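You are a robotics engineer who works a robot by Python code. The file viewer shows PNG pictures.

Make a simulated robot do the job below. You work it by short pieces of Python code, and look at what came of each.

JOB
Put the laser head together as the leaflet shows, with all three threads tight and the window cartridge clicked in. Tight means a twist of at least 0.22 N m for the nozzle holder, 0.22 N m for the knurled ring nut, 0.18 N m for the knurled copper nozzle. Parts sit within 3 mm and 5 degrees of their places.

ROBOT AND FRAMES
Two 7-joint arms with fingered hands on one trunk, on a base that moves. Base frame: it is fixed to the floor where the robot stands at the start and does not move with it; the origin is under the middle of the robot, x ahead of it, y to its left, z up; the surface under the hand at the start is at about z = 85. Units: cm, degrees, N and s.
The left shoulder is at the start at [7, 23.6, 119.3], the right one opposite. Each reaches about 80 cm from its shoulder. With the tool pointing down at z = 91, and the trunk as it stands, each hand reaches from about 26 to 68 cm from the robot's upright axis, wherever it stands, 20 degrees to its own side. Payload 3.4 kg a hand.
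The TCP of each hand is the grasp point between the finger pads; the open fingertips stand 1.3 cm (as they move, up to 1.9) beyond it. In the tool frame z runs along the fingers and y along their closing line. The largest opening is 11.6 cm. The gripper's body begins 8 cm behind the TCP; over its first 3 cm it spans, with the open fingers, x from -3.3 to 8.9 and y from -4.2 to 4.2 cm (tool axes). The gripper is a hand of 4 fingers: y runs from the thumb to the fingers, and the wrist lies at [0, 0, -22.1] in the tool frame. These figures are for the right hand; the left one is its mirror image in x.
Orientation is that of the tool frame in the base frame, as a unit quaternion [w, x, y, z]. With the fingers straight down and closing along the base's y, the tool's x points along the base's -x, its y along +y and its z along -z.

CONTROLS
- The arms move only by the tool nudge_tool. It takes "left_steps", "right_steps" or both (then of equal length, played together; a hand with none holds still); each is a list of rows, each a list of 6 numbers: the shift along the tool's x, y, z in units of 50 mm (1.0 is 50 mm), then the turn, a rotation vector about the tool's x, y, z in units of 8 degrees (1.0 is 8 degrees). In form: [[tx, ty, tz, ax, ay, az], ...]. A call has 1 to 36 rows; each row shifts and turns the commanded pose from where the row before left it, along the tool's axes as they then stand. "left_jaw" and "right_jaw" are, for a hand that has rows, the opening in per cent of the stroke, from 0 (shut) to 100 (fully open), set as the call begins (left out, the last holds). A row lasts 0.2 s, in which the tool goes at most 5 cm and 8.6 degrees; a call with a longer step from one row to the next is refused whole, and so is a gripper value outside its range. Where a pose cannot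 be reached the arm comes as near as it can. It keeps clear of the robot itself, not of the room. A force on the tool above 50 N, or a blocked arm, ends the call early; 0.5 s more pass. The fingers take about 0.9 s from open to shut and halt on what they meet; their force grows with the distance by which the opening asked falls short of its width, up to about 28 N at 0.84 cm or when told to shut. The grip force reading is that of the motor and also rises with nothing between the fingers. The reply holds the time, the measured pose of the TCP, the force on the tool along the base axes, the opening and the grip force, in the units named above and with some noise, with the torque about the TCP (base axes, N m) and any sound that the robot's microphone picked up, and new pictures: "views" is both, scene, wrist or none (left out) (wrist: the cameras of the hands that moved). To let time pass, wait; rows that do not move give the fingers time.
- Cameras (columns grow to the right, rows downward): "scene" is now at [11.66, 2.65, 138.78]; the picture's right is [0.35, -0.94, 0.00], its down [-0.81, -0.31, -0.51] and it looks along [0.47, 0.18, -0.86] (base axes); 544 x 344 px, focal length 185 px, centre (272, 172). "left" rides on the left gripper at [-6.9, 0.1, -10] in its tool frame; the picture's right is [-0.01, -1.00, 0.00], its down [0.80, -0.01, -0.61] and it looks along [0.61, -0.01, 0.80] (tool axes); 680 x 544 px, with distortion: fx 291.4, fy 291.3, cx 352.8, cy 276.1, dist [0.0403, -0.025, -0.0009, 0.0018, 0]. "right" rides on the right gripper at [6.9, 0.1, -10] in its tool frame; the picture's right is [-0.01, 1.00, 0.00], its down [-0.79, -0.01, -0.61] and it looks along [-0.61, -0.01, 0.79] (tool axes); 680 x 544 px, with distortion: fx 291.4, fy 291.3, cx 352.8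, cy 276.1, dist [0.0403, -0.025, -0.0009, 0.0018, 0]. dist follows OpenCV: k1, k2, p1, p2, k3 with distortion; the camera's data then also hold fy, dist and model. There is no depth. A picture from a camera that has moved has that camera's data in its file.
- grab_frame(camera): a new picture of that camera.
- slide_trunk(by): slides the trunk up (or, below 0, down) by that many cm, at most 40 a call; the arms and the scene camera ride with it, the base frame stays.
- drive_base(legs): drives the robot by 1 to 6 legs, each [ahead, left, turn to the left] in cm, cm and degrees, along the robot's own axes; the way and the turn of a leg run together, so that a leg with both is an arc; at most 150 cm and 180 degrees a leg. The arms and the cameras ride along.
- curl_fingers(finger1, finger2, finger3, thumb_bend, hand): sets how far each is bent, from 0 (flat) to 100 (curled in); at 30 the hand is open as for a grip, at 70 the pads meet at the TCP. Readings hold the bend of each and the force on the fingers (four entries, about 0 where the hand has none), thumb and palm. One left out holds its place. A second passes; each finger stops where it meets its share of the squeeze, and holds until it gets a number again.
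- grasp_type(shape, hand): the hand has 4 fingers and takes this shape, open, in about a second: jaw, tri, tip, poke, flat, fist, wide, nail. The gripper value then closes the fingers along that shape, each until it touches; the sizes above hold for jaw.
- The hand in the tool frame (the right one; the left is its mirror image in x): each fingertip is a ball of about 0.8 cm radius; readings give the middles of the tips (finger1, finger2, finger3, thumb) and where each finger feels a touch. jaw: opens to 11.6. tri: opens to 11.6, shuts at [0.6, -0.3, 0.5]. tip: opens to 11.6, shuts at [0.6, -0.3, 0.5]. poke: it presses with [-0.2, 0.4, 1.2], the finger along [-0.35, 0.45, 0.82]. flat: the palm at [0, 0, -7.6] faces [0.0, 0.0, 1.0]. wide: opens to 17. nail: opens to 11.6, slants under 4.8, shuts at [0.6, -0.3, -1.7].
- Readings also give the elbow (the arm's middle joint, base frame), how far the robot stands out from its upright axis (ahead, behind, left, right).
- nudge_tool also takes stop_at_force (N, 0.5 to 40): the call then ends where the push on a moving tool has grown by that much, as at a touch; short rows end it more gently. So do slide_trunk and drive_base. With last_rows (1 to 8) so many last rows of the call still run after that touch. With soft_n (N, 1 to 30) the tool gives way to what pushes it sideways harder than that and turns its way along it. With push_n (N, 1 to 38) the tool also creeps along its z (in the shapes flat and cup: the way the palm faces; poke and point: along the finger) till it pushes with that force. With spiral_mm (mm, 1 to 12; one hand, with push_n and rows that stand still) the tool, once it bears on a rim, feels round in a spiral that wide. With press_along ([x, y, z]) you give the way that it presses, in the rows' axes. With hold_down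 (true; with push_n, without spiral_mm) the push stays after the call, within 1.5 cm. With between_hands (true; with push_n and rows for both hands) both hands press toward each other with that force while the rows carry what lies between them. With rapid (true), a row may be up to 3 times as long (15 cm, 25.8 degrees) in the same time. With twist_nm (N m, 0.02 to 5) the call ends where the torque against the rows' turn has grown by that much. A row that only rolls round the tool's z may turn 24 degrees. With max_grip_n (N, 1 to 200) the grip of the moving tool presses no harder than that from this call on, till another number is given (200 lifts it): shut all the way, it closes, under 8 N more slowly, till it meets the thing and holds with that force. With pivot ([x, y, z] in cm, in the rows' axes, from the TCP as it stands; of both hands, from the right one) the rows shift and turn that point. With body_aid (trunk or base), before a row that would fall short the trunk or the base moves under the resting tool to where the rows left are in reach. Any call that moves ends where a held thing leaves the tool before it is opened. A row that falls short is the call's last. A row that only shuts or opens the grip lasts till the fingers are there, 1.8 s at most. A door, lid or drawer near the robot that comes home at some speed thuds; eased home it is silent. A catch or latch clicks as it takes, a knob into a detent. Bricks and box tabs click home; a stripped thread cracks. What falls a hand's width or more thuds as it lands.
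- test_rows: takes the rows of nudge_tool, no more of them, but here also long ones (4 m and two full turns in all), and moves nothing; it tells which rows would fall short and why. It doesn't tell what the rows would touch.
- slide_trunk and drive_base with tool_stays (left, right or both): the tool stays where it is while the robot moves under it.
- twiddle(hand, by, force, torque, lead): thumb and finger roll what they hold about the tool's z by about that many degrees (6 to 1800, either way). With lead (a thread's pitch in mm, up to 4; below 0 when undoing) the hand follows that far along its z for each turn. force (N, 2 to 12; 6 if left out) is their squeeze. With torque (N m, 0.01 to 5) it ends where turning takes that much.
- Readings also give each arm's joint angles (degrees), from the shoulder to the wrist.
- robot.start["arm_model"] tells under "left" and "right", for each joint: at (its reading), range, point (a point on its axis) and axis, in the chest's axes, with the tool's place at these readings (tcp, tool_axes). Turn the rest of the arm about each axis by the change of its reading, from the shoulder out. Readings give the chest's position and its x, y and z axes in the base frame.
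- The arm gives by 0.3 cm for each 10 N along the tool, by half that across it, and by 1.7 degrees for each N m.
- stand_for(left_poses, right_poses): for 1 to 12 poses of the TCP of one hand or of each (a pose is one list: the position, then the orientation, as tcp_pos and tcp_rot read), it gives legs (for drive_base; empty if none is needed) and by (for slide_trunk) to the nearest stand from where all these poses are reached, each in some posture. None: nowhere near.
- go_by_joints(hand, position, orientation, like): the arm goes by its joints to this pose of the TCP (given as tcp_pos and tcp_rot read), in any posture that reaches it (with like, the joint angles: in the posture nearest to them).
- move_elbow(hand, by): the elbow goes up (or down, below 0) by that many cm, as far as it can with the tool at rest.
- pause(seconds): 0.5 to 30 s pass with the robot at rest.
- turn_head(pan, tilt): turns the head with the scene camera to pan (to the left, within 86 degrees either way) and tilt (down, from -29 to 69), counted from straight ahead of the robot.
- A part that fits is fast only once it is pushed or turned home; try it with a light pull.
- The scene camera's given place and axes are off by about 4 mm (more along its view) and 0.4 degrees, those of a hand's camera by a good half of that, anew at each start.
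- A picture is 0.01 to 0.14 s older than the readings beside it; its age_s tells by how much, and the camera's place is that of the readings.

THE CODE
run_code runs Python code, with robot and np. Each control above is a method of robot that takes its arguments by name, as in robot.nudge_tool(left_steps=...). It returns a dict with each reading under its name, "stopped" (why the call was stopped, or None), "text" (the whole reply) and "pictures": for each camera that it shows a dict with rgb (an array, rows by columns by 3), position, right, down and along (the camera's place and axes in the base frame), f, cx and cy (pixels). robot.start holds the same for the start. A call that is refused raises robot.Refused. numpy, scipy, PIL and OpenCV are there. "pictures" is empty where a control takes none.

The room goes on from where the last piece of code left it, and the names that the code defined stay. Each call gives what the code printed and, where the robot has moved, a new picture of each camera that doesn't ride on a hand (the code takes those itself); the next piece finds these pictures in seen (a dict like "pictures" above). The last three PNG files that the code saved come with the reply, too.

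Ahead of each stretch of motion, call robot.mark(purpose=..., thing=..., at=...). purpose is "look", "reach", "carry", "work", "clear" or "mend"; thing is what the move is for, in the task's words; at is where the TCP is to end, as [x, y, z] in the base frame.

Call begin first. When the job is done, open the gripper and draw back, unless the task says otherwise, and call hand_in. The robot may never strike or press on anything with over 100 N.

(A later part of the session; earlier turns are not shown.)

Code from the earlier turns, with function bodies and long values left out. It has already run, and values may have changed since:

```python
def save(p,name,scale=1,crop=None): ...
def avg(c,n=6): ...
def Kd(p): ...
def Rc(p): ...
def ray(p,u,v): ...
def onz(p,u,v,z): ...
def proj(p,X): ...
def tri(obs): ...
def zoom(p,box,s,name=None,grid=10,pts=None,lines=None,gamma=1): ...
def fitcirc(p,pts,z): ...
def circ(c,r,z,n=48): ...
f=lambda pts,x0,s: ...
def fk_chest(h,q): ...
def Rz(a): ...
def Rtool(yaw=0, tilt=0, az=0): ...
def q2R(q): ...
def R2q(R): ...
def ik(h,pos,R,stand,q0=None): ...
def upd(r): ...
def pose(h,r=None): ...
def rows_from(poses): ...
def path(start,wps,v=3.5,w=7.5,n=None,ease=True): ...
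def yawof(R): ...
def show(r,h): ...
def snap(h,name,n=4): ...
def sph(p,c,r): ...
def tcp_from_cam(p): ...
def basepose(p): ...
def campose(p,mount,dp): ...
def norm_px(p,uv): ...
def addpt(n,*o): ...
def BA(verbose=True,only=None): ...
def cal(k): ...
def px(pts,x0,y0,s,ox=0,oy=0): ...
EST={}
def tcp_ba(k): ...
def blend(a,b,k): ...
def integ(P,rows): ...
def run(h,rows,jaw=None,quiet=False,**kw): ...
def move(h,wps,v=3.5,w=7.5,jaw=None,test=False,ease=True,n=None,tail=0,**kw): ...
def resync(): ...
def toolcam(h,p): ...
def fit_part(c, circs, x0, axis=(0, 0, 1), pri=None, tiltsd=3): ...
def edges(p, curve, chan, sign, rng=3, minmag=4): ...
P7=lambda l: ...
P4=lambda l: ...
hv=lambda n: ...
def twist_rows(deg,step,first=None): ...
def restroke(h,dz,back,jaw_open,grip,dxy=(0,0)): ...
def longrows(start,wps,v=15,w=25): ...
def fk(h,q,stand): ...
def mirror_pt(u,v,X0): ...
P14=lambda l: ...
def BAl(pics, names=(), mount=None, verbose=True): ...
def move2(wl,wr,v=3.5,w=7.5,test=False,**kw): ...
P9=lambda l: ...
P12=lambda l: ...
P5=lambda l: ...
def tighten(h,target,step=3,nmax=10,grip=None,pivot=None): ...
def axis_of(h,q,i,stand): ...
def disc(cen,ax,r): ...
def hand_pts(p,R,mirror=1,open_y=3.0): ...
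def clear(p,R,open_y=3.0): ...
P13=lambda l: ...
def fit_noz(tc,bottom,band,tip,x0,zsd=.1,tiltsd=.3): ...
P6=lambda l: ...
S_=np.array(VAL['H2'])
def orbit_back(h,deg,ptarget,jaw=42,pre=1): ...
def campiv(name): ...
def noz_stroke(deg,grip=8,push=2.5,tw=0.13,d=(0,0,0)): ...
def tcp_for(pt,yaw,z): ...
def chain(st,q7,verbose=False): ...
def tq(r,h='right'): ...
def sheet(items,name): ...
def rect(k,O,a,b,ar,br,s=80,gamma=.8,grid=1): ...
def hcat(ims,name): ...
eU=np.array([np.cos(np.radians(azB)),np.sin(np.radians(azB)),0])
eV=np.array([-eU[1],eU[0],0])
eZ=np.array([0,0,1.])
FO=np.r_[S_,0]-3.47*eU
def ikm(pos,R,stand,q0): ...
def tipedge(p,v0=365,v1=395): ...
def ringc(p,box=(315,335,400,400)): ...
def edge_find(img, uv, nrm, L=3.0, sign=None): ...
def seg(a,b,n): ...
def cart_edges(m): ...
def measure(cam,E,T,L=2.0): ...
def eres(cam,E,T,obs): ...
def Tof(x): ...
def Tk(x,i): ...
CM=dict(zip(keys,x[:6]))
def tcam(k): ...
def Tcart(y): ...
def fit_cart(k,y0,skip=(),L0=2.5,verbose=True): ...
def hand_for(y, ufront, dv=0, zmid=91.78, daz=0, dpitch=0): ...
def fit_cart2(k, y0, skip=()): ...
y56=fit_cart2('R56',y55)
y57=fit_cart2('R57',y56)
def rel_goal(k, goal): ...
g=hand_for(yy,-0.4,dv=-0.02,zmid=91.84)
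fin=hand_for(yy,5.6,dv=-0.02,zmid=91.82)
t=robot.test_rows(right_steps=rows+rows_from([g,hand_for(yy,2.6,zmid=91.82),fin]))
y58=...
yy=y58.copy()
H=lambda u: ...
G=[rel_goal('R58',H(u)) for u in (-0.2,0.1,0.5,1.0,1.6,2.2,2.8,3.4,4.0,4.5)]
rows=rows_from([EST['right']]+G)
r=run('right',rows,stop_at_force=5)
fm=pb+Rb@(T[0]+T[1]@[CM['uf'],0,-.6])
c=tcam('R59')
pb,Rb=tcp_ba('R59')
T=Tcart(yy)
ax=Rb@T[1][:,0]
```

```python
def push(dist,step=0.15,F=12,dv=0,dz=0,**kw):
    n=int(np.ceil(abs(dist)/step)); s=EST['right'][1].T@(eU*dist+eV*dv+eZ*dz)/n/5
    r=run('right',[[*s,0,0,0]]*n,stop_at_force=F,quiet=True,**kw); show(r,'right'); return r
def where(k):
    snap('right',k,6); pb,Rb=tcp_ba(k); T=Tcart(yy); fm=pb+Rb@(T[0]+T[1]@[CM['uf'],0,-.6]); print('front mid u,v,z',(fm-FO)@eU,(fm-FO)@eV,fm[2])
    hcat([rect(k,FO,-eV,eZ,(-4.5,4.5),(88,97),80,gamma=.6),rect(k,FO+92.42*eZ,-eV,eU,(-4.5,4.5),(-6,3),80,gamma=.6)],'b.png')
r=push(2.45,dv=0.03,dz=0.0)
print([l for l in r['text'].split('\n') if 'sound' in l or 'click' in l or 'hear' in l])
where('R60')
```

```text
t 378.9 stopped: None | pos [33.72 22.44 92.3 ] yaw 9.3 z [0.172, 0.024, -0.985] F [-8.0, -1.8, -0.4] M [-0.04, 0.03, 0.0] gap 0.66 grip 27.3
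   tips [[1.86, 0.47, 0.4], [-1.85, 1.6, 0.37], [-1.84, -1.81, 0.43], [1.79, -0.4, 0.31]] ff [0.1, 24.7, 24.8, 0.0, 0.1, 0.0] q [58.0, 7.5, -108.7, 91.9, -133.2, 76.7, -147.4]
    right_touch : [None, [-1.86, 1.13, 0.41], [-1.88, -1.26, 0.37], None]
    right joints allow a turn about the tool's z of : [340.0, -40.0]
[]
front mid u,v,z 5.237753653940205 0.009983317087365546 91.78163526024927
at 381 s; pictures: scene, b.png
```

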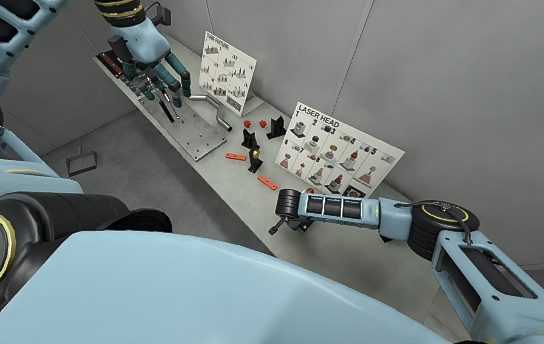

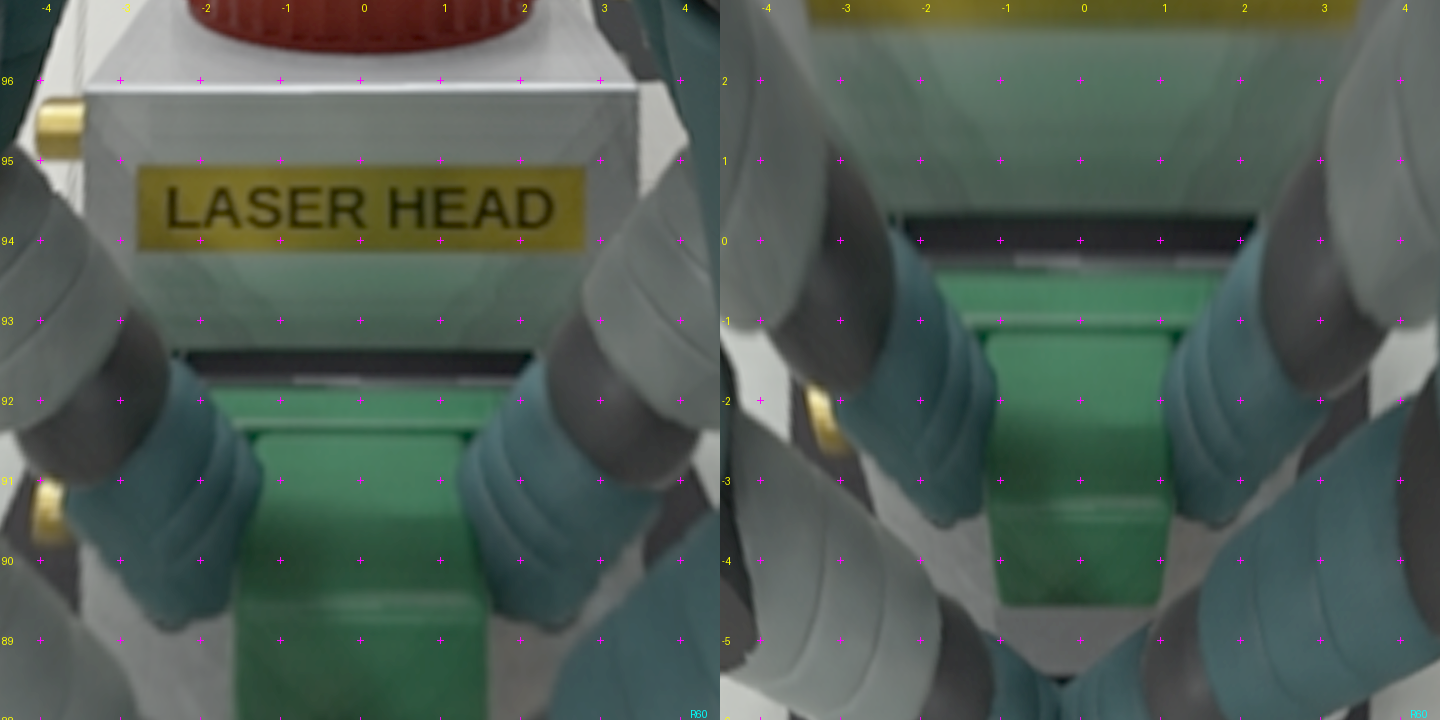

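```python
r=push(0.7,step=0.1,F=12,dv=-0.03,dz=0.03)
print([l for l in r['text'].split('\n') if 'sound' in l or 'click' in l or 'hear' in l])
where('R61')
```

```text
t 384.3 stopped: None | pos [34.36 22.62 92.32] yaw 9.3 z [0.17, 0.024, -0.985] F [-8.9, -3.1, -0.1] M [0.0, 0.01, -0.05] gap 0.66 grip 27.8
   tips [[1.86, 0.47, 0.4], [-1.85, 1.6, 0.37], [-1.84, -1.81, 0.43], [1.79, -0.4, 0.31]] ff [0.0, 24.1, 25.4, 0.1, 0.1, 0.1] q [58.3, 7.8, -108.5, 91.3, -132.7, 76.2, -148.3]
    right_touch : [None, [-1.89, 1.12, 0.48], [-1.89, -1.35, 0.4], None]
    right joints allow a turn about the tool's z of : [340.0, -40.0]
    heard : snap
['heard: snap']
front mid u,v,z 5.882160238085359 0.06206206994953792 91.67308312194334
at 386 s; pictures: scene, b.png
```

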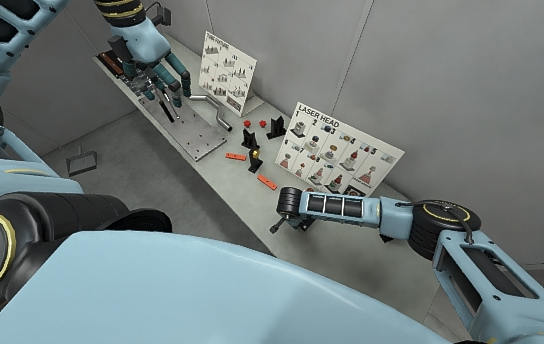

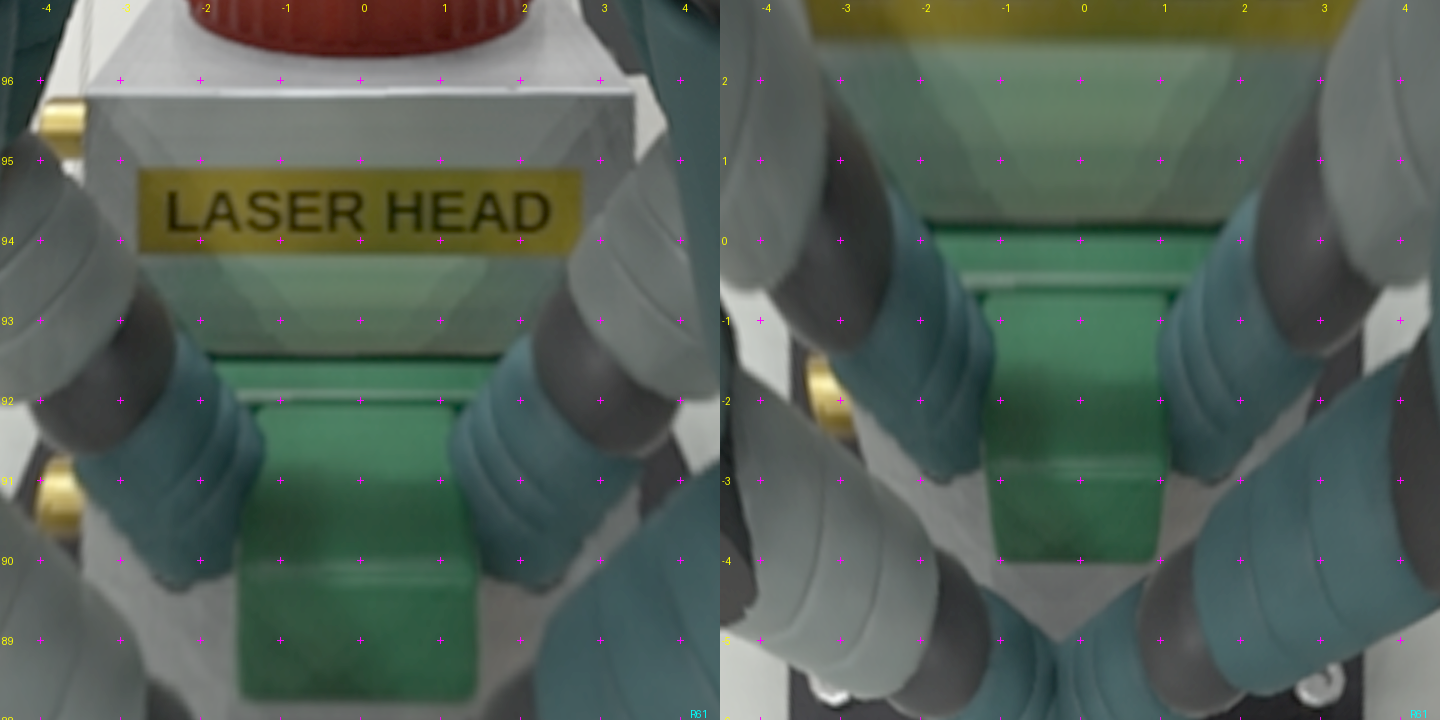

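```python
s=EST['right'][1].T@(-eU*0.62-eV*0.05)/5/5
r=run('right',[[*s,0,0,0]]*5+[[0]*6]*3,quiet=True); show(r,'right')
print([l for l in r['text'].split('\n') if 'hear' in l])
where('R62')
```

```text
t 389.6 stopped: None | pos [34.15 22.68 92.32] yaw 9.1 z [0.172, 0.022, -0.985] F [1.0, 0.5, -1.1] M [0.01, 0.05, -0.01] gap 0.66 grip 27.8
   tips [[1.86, 0.47, 0.4], [-1.85, 1.6, 0.37], [-1.84, -1.81, 0.43], [1.79, -0.4, 0.31]] ff [0.0, 25.0, 24.5, 0.0, 0.0, 0.0] q [58.3, 7.6, -108.7, 91.8, -133.1, 76.7, -147.5]
    left_mean force : [0.2, -0.13, -0.07]
    right_mean force : [-0.33, 0.51, -2.24]
    right_touch : [None, [-1.92, 0.99, 0.4], [-1.9, -1.33, 0.36], None]
    right joints allow a turn about the tool's z of : [340.0, -40.0]
[]
front mid u,v,z 5.701175728602848 0.08579910278397215 91.72904122541661
at 391 s; pictures: scene, b.png
```

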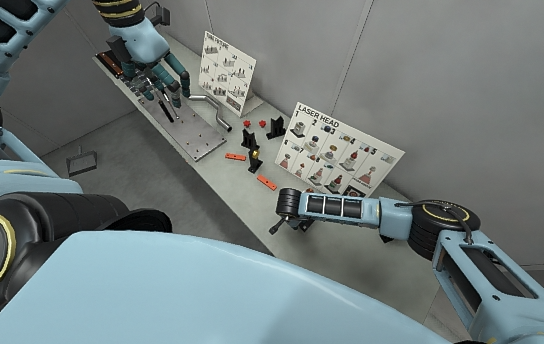

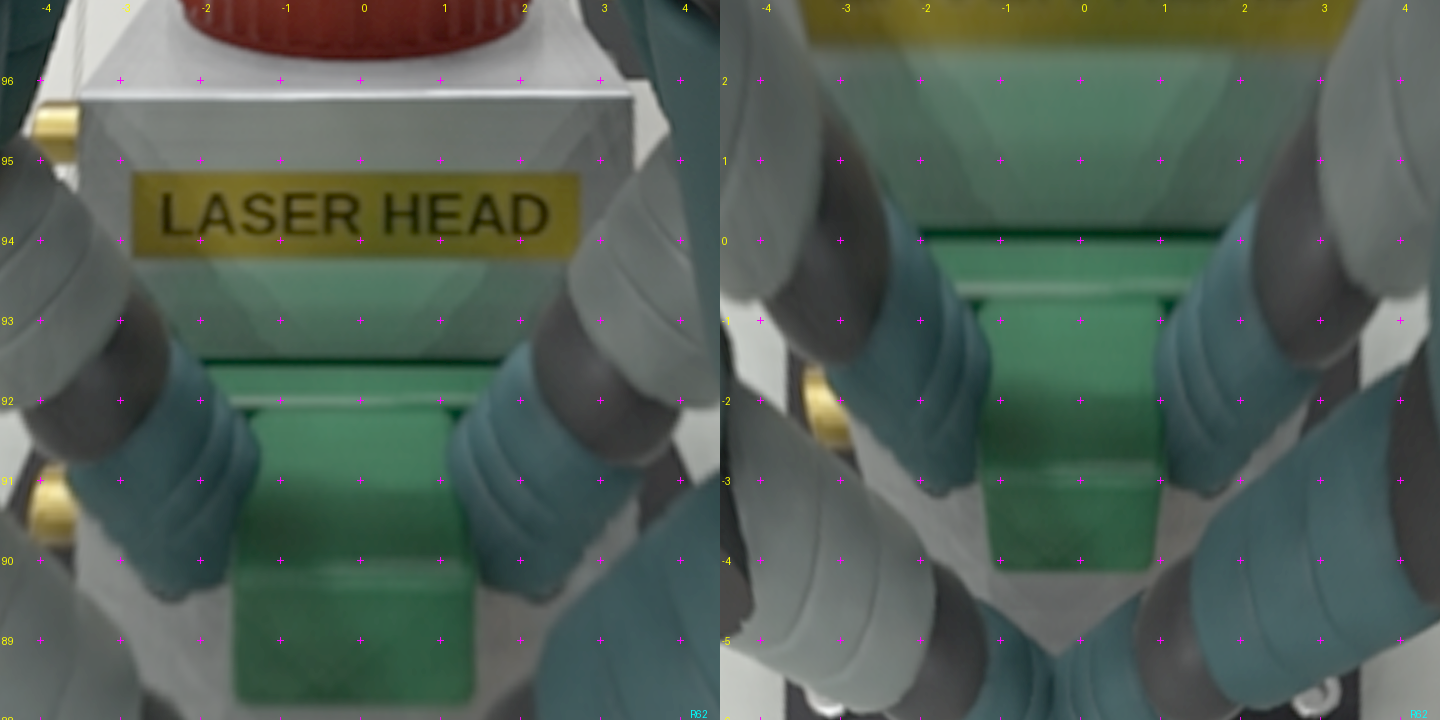

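```python
s=EST['right'][1].T@(-eU*0.22-eZ*0.05)/2/5
r=run('right',[[*s,0,0,0]]*2+[[0]*6]*4,quiet=True); show(r,'right')
print([l for l in r['text'].split('\n') if 'hear' in l])
where('R63')
```

```text
t 394.6 stopped: None | pos [34.1  22.64 92.28] yaw 9.2 z [0.176, 0.022, -0.984] F [6.0, 2.3, -1.8] M [0.02, 0.01, 0.07] gap 0.65 grip 28.4
   tips [[1.86, 0.47, 0.4], [-1.85, 1.6, 0.37], [-1.84, -1.81, 0.43], [1.79, -0.4, 0.31]] ff [0.0, 25.9, 24.2, 0.0, 0.0, 0.0] q [58.3, 7.6, -108.9, 92.1, -133.4, 76.8, -147.1]
    left_mean force : [0.07, -0.01, -0.24]
    right_mean force : [5.54, 2.65, -0.34]
    right_touch : [None, [-1.94, 1.12, 0.42], [-1.9, -1.34, 0.34], None]
    right joints allow a turn about the tool's z of : [340.0, -40.0]
[]
front mid u,v,z 5.711687009894559 0.07085054849931006 91.69961655939746
at 396 s; pictures: scene, b.png
```

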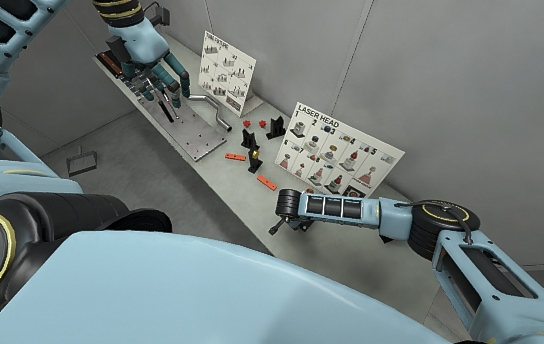

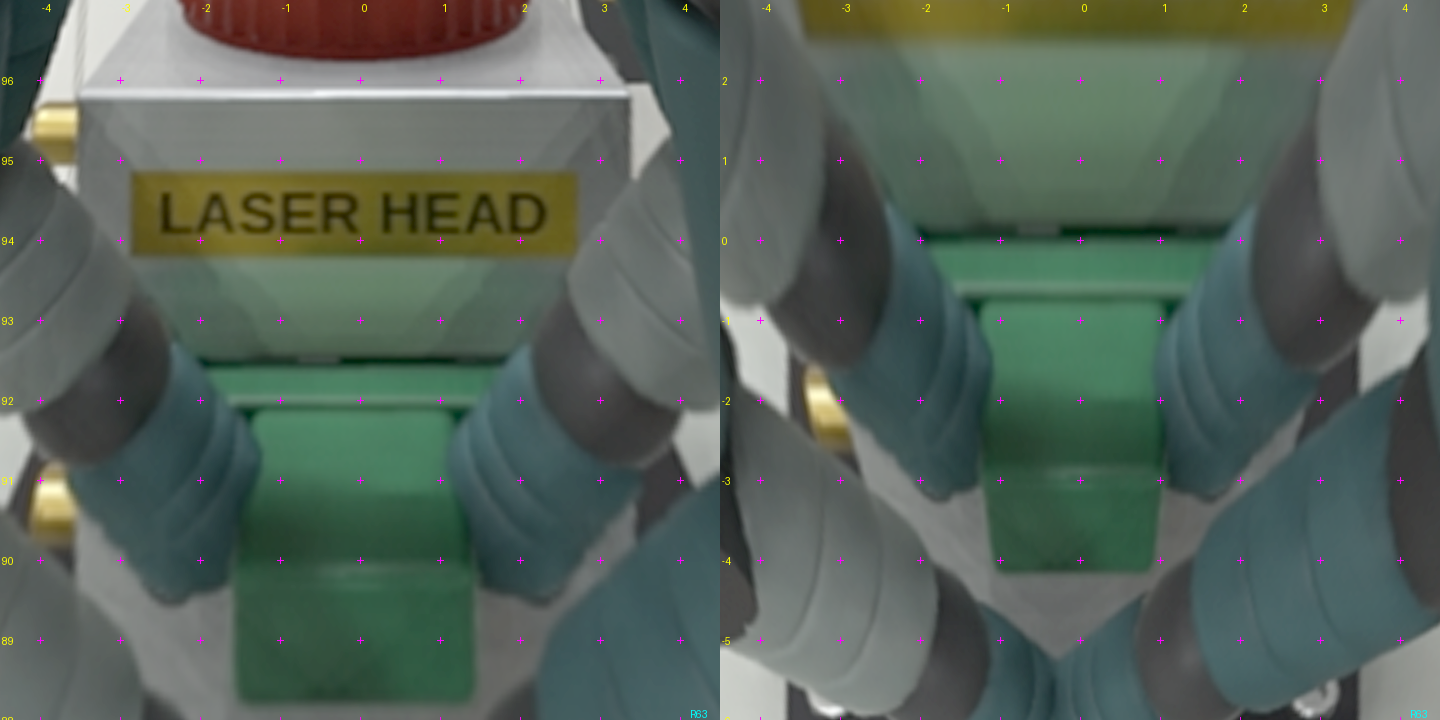

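```python
robot.mark(purpose='clear',thing='window cartridge',at=[27.5,16.0,104.0])
s=EST['right'][1].T@(eU*0.22)/5
r=run('right',[[*s,0,0,0]]+[[0]*6]*4,jaw=50,quiet=True); show(r,'right')
p0,R0=EST['right']
rows=path((p0,R0),[(p0-2.5*eU+[0,0,2.0],None),(np.array([27.5,16.0,104.0]),Rtool(20,14,20))],v=3,w=6)
t=robot.test_rows(right_steps=rows); print(len(rows),t['text'])
if 'every row' in t['text'] and r['right_finger_gap']>4:
    r=run('right',rows)
    print([l for l in r['text'].split('\n') if 'hear' in l])
    p=snap('right','R64',8); save(p,'a.png',1.6)
    p=snap('scene','S5',8); save(p,'b.png',2.5)
```

```text
t 397.7 stopped: None | pos [34.2  22.43 92.39] yaw 9.2 z [0.174, 0.022, -0.984] F [-0.9, -0.4, 0.0] M [0.02, 0.03, -0.01] gap 5.83 grip 0.0
   tips [[1.95, 3.69, 0.52], [-1.91, 3.82, 0.5], [-1.88, -3.74, 0.45], [1.84, -3.67, 0.48]] ff [0.0, 0.0, 0.0, 0.1, 0.0, 0.0] q [58.3, 7.7, -108.8, 91.9, -133.1, 76.6, -147.4]
    left_mean force : [0.18, -0.05, 0.12]
    right_mean force : [0.99, 0.3, -0.34]
    right joints allow a turn about the tool's z of : [340.0, -40.0]
8 every row is in reach
right fingertips at the last pose, as now bent (base frame): [[24.5, 18.7, 102.9], [27.9, 20.1, 103.9], [30.5, 12.9, 103.8], [27.1, 11.8, 102.9]]
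t 399.7 stopped: None | pos [ 27.49  16.01 103.82] yaw 19.8 z [0.233, 0.087, -0.969] F [0.6, -0.5, 0.0] M [0.0, 0.02, -0.04] gap 5.79 grip 0.1
   tips [[1.92, 3.65, 0.43], [-1.91, 3.82, 0.5], [-1.92, -3.71, 0.43], [1.84, -3.67, 0.48]] ff [0.0, 0.0, 0.0, 0.0, 0.0, 0.1] q [65.3, 10.5, -108.1, 125.5, -133.4, 96.9, -136.5]
    right joints allow a turn about the tool's z of : [340.0, -60.0]
   est [ 27.5   16.   103.95] pred [ 27.5  16.  104. ]
[]
at 400 s; pictures: scene, a.png, b.png
```

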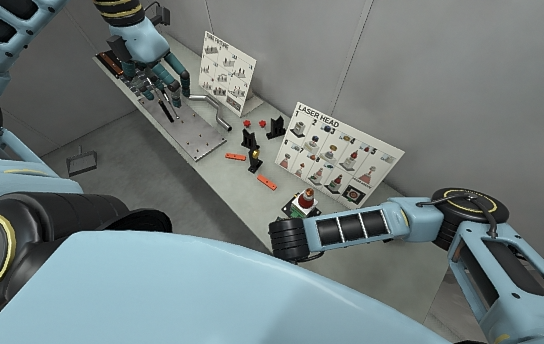

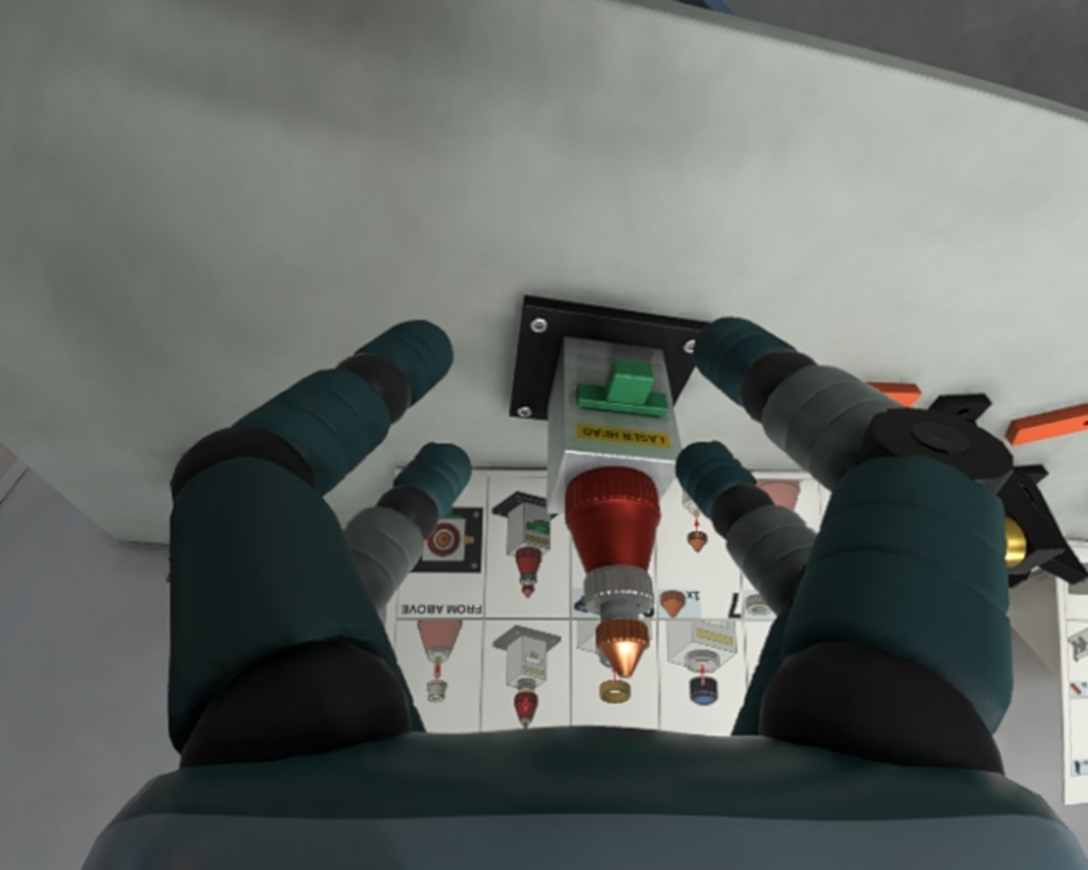

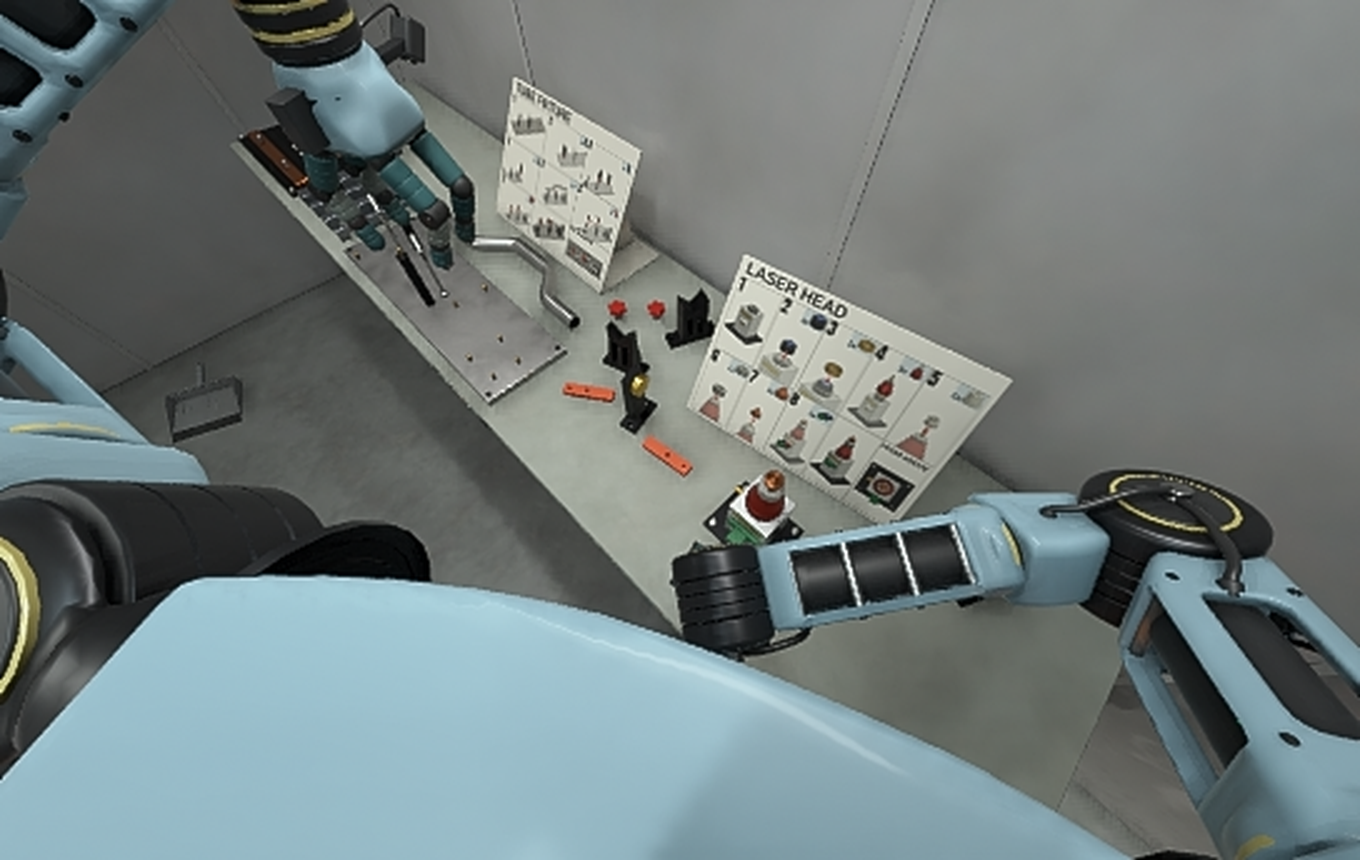

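```python
c=cal('R64')
im=zoom(c,(300,170,470,440),5,grid=0,gamma=.85).rotate(180)
im2=rect('R64',FO+92.42*eZ,-eV,eU,(-4.5,4.5),(-4,2),80,gamma=.7)
im3=rect('R64',np.r_[S_,0],-np.array([-np.sin(np.radians(22)),np.cos(np.radians(22)),0]),eZ,(-4,4),(94,108),70,gamma=.8)
hcat([im,im3],'a.png'); im2.save('b.png')
O=np.array([45,25,85.5])
hcat([rect(k,O,np.array([0,-1.,0]),np.array([1.,0,0]),(-75,45),(-30,40),6,grid=10,gamma=1) for k in ['S0','S5']],'c.png')
```

```text
at 400 s; pictures: a.png, b.png, c.png
```

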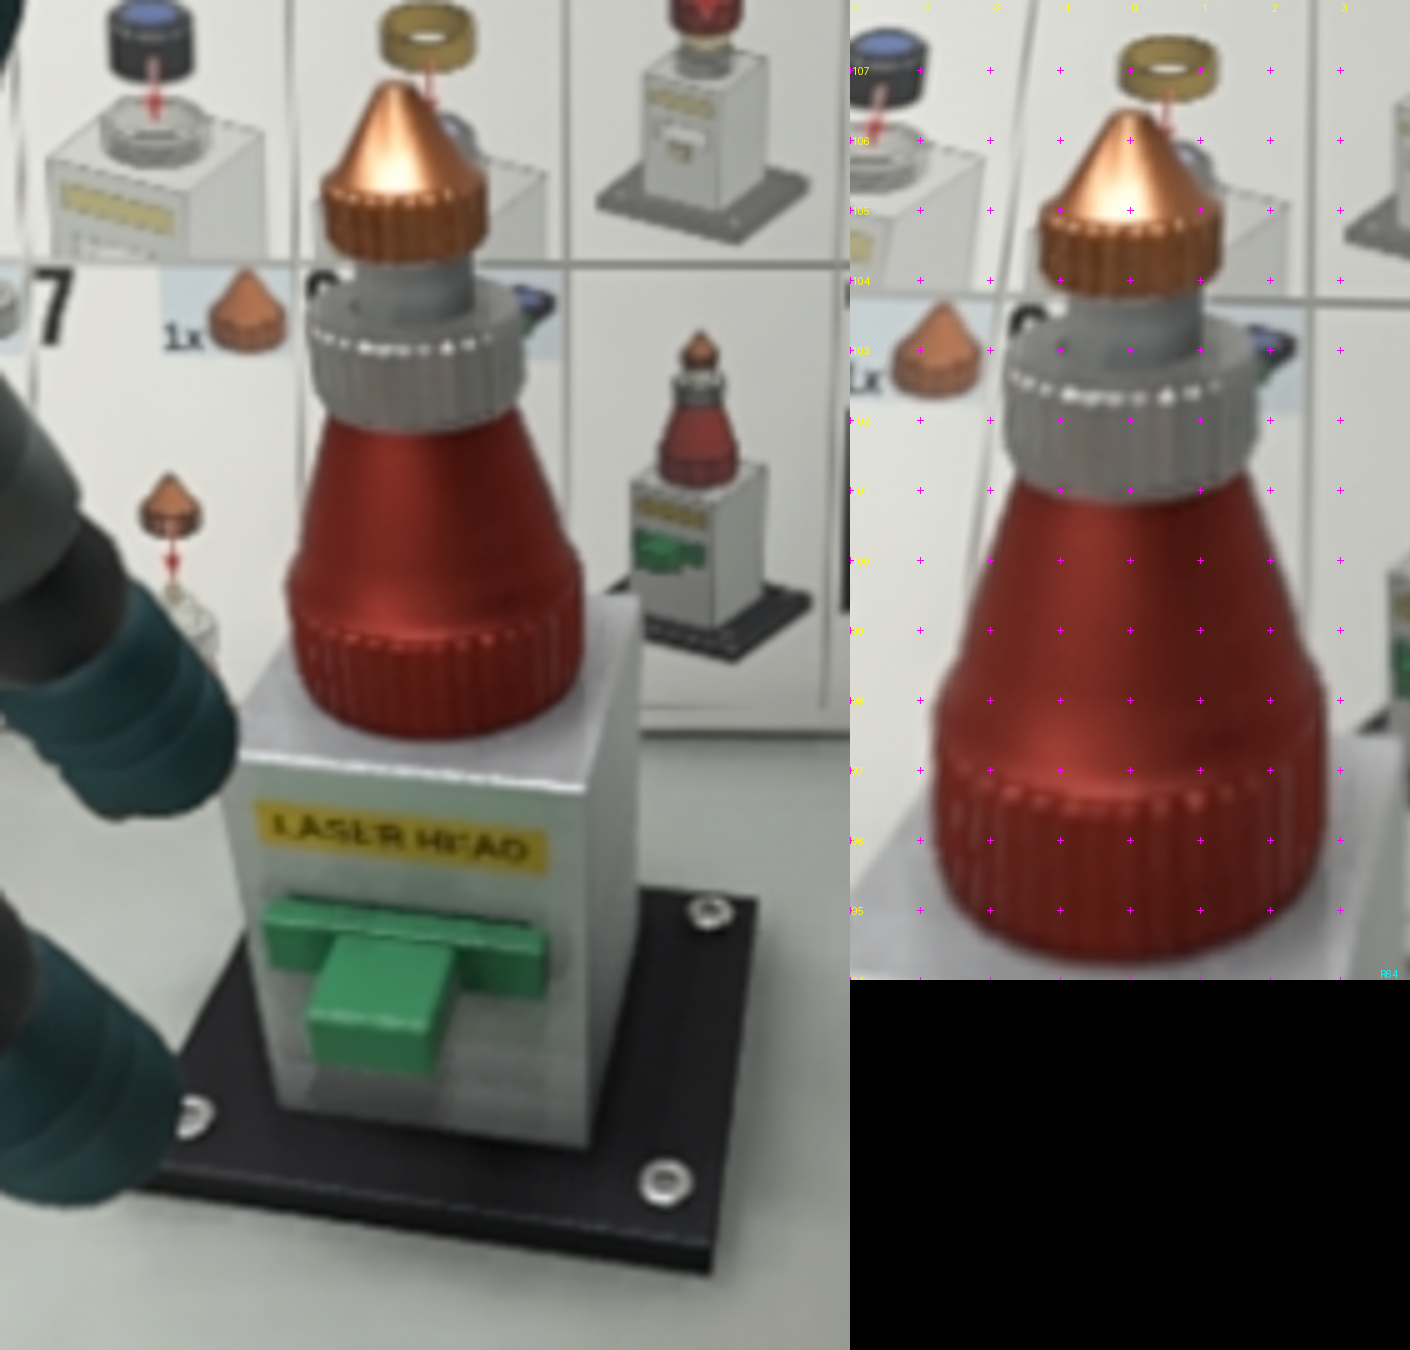

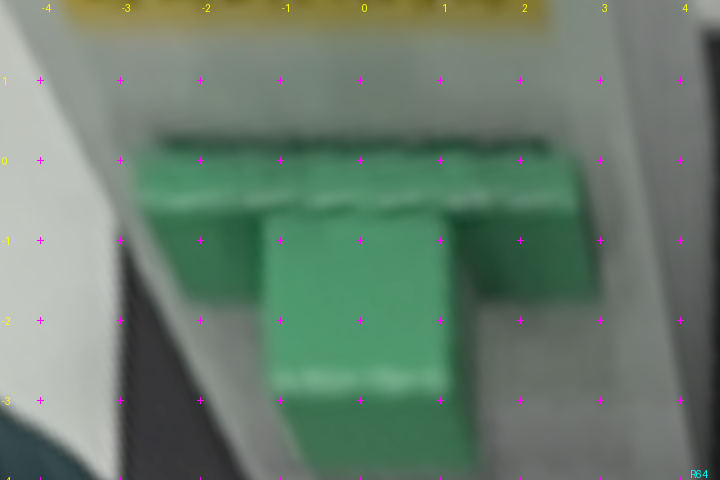

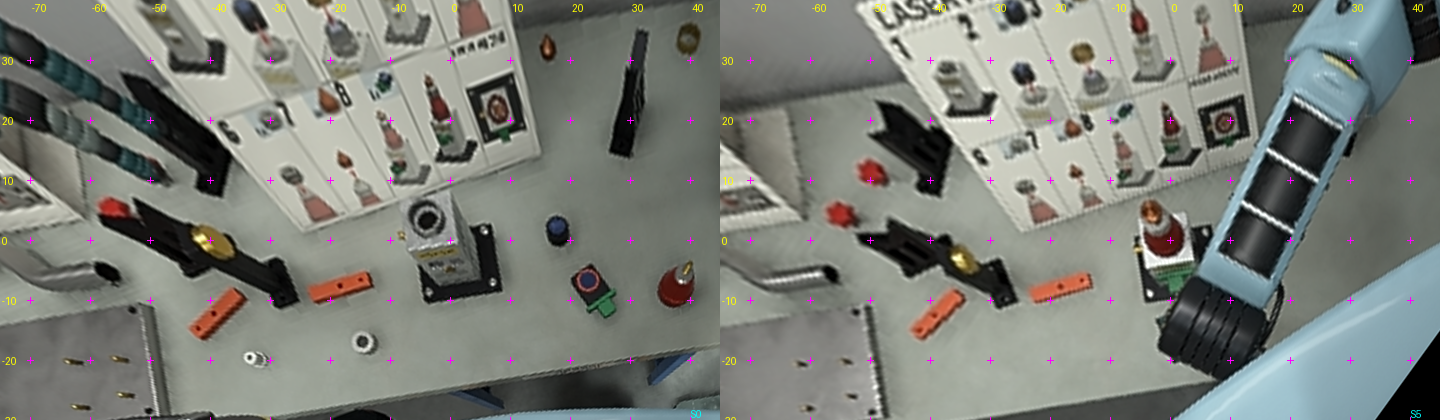

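Request:
hand_in()

```text
Handed in.
```

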